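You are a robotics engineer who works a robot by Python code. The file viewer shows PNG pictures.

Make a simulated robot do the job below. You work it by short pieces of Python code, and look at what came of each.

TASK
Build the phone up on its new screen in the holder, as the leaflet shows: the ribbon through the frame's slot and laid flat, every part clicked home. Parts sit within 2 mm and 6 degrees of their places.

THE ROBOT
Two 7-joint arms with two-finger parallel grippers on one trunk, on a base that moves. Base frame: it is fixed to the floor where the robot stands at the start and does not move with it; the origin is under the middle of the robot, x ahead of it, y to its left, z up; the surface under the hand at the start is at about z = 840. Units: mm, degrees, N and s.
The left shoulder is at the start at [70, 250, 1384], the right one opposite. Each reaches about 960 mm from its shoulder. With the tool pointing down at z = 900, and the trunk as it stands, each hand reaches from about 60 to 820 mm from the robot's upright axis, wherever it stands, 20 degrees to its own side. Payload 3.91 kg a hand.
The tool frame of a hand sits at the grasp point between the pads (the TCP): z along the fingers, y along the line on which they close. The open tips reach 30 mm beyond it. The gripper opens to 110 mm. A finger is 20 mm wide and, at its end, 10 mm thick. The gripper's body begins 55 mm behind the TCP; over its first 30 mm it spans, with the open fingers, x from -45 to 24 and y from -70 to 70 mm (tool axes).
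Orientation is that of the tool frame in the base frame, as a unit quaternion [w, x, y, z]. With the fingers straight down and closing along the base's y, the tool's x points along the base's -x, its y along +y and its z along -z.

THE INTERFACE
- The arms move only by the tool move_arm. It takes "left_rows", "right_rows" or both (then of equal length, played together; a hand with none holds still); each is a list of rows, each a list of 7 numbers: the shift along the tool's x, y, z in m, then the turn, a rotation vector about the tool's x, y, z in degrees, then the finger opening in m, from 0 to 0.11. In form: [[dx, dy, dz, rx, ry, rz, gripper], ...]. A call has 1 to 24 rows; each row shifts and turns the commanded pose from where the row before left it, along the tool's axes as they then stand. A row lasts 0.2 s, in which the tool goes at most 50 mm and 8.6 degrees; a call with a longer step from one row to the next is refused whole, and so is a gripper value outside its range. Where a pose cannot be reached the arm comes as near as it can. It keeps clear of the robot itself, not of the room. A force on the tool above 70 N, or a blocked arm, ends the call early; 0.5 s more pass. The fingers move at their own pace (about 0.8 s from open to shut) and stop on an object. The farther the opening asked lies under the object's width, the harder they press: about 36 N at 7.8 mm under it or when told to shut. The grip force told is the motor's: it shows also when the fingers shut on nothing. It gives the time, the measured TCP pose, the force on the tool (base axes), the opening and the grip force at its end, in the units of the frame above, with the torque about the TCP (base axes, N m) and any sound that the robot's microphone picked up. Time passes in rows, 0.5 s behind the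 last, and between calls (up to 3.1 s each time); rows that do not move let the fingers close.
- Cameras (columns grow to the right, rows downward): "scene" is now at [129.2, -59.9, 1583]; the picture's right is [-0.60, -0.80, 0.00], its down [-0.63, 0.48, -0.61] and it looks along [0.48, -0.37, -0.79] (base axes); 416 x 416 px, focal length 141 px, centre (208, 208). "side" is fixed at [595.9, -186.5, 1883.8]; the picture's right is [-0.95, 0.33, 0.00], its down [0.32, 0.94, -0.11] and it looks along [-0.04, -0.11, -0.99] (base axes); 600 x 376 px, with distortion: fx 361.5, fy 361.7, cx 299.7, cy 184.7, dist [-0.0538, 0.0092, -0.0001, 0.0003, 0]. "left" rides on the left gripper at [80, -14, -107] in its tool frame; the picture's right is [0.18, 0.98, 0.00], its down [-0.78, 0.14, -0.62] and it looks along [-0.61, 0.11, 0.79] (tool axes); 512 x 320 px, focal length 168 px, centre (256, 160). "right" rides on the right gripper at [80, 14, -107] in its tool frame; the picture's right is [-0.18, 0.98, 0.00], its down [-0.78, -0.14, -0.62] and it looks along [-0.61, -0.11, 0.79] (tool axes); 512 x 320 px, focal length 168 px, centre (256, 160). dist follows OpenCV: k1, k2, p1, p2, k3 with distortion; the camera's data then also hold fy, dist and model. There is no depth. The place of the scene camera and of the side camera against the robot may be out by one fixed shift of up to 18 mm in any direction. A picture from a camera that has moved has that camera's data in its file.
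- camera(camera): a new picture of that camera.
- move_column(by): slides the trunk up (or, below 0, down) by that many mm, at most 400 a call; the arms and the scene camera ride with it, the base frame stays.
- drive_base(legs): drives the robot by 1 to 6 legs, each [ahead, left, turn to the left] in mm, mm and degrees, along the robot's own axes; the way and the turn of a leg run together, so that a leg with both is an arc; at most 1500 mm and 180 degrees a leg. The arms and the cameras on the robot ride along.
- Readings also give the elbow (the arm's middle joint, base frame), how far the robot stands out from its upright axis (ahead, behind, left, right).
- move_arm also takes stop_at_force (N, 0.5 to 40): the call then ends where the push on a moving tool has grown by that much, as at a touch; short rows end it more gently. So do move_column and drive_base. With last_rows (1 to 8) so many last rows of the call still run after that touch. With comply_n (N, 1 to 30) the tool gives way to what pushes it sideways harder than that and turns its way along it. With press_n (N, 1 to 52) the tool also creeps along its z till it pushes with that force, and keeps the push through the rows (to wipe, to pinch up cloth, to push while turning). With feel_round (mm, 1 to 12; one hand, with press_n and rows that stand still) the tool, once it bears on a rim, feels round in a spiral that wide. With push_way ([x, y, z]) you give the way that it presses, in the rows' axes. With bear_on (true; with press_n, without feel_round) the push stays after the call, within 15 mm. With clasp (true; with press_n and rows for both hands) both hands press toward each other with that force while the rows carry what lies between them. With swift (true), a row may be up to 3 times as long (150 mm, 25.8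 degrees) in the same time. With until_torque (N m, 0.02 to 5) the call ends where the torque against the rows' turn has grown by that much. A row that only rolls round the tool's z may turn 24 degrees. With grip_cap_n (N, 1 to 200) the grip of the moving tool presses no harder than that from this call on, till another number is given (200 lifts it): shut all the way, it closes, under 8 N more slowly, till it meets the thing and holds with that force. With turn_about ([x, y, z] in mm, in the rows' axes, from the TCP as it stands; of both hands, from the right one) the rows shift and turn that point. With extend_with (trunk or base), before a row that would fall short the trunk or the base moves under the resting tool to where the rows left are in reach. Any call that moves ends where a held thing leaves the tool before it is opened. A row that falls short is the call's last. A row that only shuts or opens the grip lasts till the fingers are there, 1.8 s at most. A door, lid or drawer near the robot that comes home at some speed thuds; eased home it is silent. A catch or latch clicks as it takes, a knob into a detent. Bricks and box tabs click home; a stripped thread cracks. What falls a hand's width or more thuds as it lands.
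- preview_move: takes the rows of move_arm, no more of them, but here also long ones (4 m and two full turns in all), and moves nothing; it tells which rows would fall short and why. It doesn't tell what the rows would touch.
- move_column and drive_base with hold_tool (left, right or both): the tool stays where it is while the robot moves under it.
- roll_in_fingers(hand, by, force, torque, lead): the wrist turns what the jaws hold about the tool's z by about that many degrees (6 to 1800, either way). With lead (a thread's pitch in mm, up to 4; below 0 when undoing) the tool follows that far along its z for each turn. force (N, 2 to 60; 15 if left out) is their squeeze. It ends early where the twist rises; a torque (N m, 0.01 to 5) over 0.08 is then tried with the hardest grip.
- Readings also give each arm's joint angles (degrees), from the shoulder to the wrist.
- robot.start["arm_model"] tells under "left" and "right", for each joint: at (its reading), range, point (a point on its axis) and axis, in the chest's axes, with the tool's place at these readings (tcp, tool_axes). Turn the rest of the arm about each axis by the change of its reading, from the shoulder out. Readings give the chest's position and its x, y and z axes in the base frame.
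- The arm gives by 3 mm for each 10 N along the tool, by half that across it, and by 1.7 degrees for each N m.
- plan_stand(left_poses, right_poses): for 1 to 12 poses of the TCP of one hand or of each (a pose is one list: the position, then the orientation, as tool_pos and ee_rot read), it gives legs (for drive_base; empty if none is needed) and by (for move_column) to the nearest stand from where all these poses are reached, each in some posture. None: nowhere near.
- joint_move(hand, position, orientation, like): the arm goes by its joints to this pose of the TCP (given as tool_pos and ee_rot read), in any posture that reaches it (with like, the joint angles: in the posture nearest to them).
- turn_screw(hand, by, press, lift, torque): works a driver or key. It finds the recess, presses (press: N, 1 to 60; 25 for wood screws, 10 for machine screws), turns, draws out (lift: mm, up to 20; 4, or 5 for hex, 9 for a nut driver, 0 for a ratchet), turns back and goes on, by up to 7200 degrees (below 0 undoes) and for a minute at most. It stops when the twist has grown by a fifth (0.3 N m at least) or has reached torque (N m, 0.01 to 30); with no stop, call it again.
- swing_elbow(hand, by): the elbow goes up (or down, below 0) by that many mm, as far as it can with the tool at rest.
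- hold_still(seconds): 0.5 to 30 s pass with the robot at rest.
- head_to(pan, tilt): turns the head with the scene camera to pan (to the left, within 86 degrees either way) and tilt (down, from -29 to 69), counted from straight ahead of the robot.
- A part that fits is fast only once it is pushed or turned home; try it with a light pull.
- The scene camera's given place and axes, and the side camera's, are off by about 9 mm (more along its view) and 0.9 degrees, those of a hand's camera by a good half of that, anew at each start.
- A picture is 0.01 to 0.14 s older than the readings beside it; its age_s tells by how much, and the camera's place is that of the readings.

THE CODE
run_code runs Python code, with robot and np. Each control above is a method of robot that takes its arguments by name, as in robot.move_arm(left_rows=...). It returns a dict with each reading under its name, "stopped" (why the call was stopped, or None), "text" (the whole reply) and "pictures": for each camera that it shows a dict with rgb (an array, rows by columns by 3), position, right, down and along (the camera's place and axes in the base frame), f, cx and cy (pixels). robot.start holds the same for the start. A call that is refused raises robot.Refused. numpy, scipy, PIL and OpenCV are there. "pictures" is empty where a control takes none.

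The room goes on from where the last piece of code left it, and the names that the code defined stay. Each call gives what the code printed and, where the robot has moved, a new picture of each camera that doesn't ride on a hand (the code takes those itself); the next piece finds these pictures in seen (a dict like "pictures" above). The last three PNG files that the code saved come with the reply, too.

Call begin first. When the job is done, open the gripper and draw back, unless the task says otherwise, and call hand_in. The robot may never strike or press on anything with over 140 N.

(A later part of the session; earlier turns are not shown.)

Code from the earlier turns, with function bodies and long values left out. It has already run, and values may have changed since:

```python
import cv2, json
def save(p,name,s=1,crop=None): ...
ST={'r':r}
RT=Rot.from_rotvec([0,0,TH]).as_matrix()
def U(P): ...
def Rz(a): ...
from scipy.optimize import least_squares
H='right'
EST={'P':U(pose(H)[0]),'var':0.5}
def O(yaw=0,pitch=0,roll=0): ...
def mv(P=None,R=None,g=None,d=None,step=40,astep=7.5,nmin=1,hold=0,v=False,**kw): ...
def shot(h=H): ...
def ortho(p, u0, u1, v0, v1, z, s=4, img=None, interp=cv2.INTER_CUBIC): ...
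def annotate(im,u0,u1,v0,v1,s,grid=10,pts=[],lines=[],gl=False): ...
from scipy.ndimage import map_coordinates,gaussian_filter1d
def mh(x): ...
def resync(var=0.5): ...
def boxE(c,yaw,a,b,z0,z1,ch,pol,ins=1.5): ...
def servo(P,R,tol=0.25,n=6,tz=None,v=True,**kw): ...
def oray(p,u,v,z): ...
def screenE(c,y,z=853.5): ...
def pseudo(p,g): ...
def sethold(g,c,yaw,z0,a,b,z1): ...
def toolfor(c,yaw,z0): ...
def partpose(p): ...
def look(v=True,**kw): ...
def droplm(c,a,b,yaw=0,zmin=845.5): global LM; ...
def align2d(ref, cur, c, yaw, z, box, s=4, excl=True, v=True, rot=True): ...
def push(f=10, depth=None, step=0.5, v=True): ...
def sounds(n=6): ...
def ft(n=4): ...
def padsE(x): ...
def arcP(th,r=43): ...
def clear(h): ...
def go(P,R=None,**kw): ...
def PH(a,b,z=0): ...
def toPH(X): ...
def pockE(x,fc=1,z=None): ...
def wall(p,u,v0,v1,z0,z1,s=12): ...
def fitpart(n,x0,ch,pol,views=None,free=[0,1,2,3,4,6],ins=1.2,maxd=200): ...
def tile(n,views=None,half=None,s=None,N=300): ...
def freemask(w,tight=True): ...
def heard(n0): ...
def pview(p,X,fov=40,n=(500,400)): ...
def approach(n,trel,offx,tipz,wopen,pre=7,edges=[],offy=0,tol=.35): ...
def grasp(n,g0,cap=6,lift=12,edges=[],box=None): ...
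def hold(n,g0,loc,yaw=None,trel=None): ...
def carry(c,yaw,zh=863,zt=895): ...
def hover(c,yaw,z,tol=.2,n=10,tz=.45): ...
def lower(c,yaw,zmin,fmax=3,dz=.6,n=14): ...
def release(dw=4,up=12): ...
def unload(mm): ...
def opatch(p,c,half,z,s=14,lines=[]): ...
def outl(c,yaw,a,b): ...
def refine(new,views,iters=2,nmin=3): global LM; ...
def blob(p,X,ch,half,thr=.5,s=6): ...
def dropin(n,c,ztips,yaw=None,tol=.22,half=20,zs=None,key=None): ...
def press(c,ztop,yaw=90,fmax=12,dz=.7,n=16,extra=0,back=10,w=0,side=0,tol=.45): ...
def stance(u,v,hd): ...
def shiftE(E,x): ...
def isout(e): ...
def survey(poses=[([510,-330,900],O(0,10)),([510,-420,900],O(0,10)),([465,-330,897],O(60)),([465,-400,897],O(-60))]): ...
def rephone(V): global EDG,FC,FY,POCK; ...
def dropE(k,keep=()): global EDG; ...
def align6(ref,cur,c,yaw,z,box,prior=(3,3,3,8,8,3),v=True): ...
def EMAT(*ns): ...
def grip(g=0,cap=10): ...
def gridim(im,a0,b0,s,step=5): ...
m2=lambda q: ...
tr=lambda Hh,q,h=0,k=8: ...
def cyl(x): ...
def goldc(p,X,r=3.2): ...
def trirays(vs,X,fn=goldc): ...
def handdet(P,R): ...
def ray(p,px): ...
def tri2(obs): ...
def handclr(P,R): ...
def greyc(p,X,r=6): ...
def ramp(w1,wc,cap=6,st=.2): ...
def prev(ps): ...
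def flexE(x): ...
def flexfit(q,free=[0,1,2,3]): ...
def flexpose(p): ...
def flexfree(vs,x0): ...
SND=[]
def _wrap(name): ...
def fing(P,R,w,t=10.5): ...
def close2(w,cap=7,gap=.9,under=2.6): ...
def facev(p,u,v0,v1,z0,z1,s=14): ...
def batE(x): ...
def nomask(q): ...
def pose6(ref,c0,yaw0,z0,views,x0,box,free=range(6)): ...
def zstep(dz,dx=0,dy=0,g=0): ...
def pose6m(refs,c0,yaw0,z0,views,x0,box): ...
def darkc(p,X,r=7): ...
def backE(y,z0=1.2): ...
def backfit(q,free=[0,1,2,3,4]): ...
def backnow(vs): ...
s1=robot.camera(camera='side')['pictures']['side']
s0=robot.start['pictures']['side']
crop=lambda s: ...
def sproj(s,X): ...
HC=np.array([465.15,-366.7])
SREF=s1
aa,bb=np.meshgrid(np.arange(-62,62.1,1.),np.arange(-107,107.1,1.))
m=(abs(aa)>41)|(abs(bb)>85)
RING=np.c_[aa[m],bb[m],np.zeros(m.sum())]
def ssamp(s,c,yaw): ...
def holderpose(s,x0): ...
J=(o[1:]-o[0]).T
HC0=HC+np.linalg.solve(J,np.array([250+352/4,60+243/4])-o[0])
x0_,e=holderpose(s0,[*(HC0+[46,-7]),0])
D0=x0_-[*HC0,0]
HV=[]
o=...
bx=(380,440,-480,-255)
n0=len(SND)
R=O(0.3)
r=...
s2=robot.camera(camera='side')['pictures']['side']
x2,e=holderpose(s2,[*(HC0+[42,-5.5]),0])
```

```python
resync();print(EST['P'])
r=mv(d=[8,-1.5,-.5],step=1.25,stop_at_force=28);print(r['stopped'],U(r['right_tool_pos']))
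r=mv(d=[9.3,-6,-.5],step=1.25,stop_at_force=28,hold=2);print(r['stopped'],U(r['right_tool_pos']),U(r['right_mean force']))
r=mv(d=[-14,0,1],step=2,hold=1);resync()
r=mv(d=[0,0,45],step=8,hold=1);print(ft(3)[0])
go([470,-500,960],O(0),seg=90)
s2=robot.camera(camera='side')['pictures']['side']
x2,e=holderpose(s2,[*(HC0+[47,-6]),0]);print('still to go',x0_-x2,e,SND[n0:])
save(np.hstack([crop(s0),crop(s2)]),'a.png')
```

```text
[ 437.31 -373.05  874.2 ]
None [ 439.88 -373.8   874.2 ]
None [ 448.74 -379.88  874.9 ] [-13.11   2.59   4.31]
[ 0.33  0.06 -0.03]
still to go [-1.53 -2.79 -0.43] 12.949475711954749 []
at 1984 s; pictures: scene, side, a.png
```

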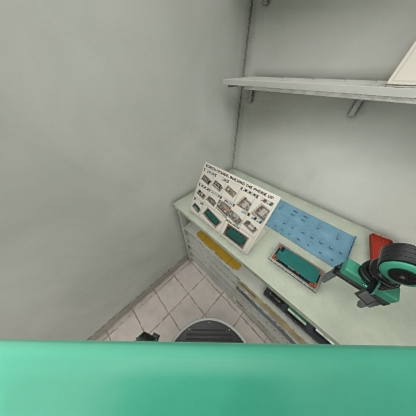

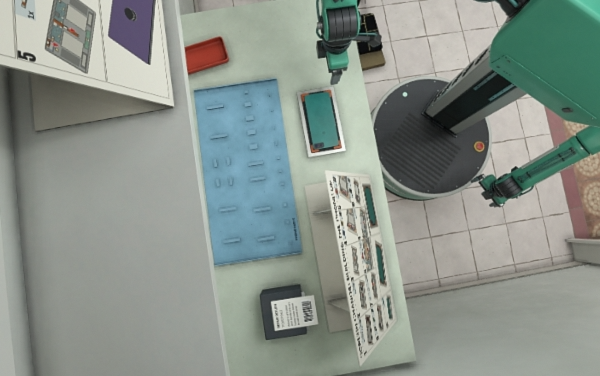

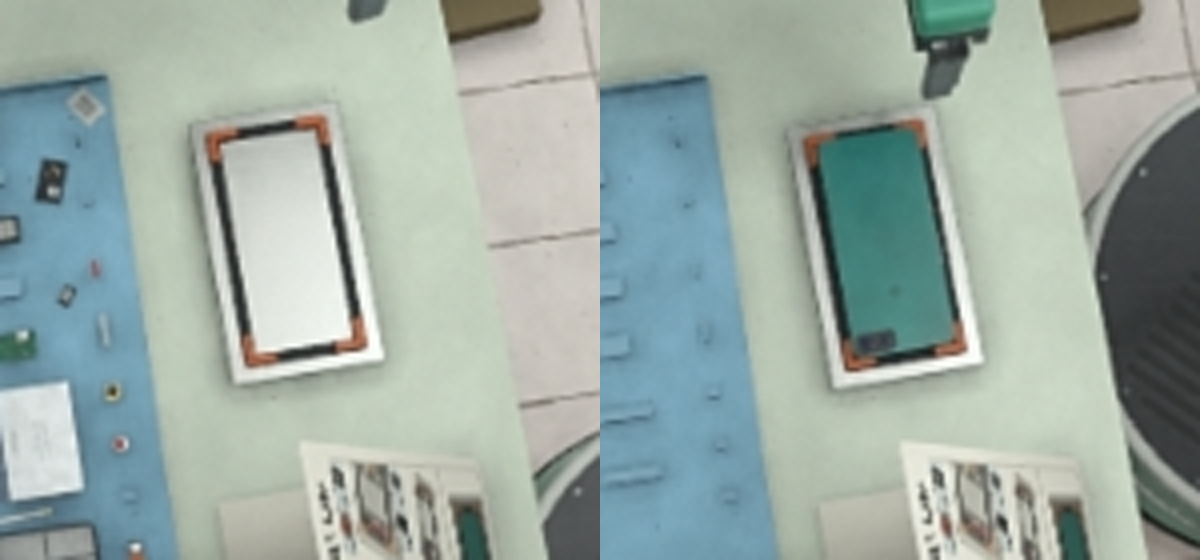

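```python
go([545,-372,925],O(0,10),g=110,seg=90,hold=1);a=shot()
go([490,-372,925],O(0,15),seg=90,hold=1);b=shot()
save(np.hstack([cv2.resize(q['rgb'][0:230,110:400],None,fx=2.2,fy=2.2,interpolation=cv2.INTER_CUBIC) for q in(a,b)]),'b.png')
go([480,-420,985],O(0),seg=90);go([440,-560,1030],O(0),seg=90,hold=2)
r=robot.hold_still(seconds=2);print(r['right_gripper_width'],r['left_gripper_width'],r['right_mean force'],r['left_mean force'],U(r['right_tool_pos']),SND[-2:])
s2=robot.camera(camera='side')['pictures']['side']
big=lambda s:cv2.resize(s['rgb'][:,150:440],None,fx=2.2,fy=2.2,interpolation=cv2.INTER_CUBIC)
save(np.hstack([big(s0),big(s2)]),'a.png')
```

```text
P [ 455.31 -517.39 1015.8 ] F [ 0.09 -0.49  0.5 ] w 109.8 gf 0.1 right hand out of reach, approached as far as the arm can: row 1 (row 1: joint 4 at its end (1 is at the shoulder); short by 10.0 mm and 0.0 degrees)
Traceback (most recent call last):
  File "code216", line 4, in <module>
    go([480,-420,985],O(0),seg=90);go([440,-560,1030],O(0),seg=90,hold=2)
                                   ~~^^^^^^^^^^^^^^^^^^^^^^^^^^^^^^^^^^^^
  File "code67", line 17, in go
    return _go(P,R,**kw)
  File "code28", line 38, in go
    if np.linalg.norm(EST['P']-Pi)>3.5: raise Exception('fell short %s %s'%(EST['P'],Pi))
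                                        ^^^^^^^^^^^^^^^^^^^^^^^^^^^^^^^^^^^^^^^^^^^^^^^^^
Exception: fell short [ 455.31 -517.39 1015.8 ] [ 440. -560. 1030.]
at 1990 s; pictures: scene, side, b.png
```

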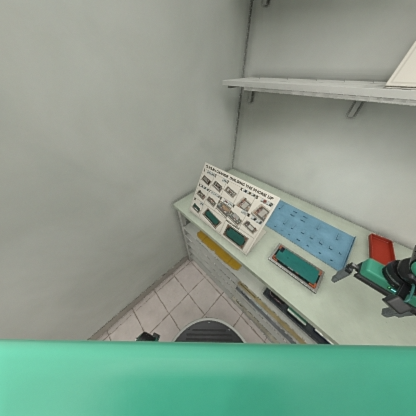

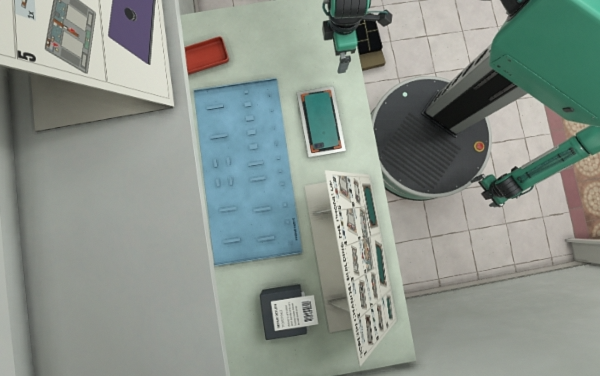

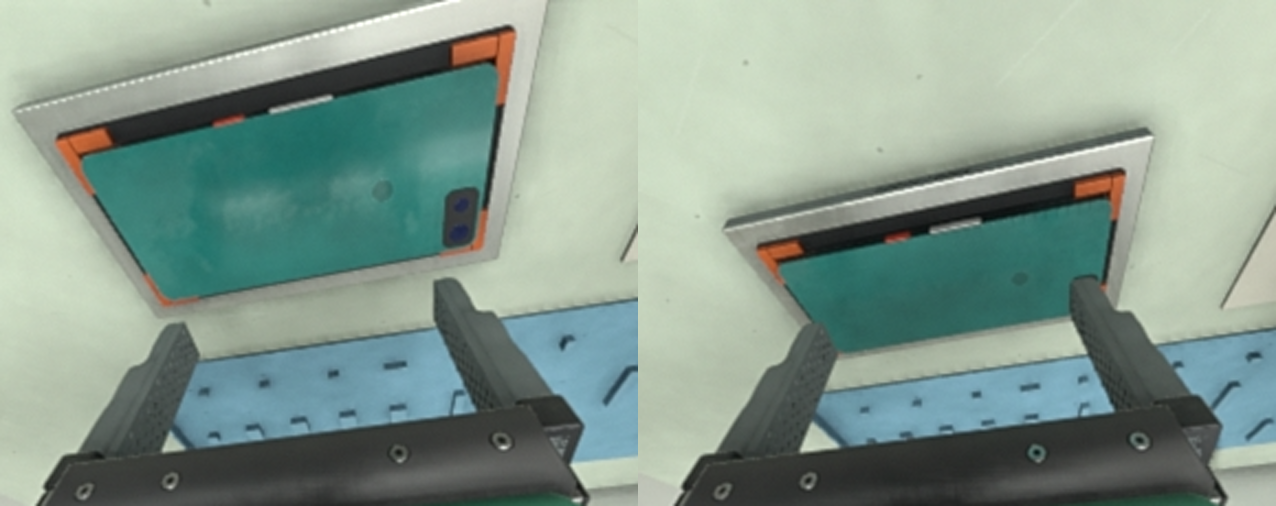

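```python
resync();mv(d=[45,-40,-5],step=20,hold=2)
r=robot.hold_still(seconds=2);print(r['right_gripper_width'],r['left_gripper_width'],r['right_mean force'],r['left_mean force'],U(r['right_tool_pos']),SND[-2:],{k:round(v) for k,v in clear(H).items()})
s2=robot.camera(camera='side')['pictures']['side']
big=lambda s:cv2.resize(s['rgb'][:,150:440],None,fx=2.2,fy=2.2,interpolation=cv2.INTER_CUBIC)
save(np.hstack([big(s0),big(s2)]),'a.png')
```

```text
109.8 110.1 [-0.03, 0.1, -0.05] [0.03, -0.02, 0.1] [ 498.91 -556.7  1010.5 ] [(1758.5, 'move_arm', 'heard: snap'), (1889.2, 'move_arm', 'heard: snap')] {'fore': 336, 'upper': 456, 'hand': 289, 'wall': 1099, 'table': 549}
at 1994 s; pictures: scene, side, a.png
```

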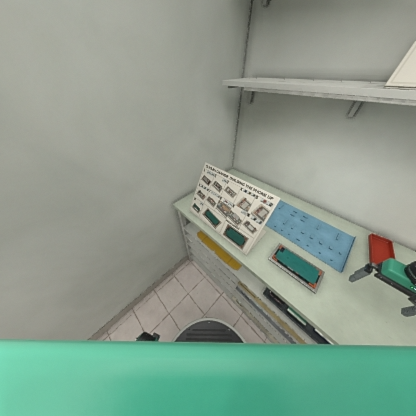

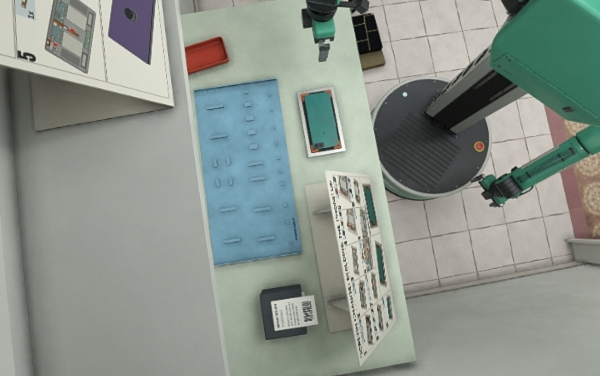

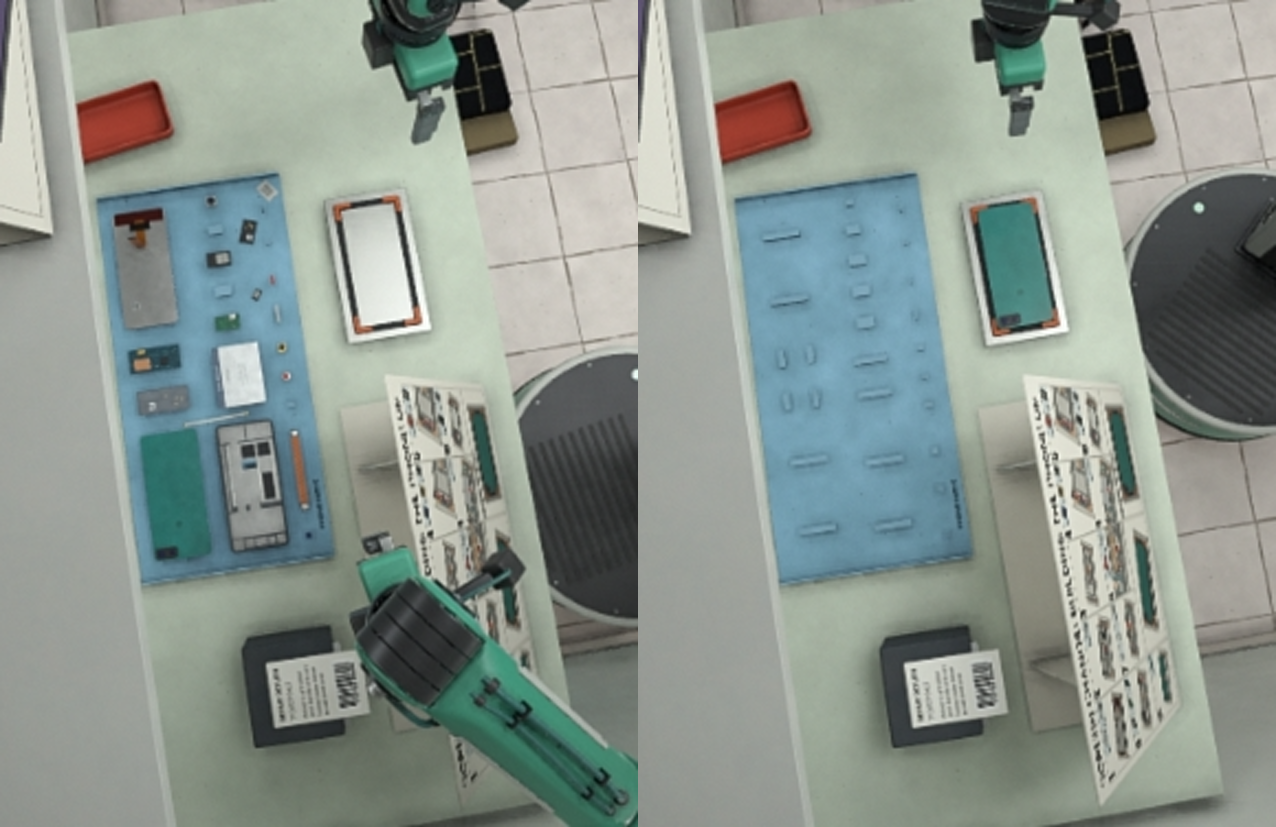

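Request:
hand_in()

```text
Handed in.
```

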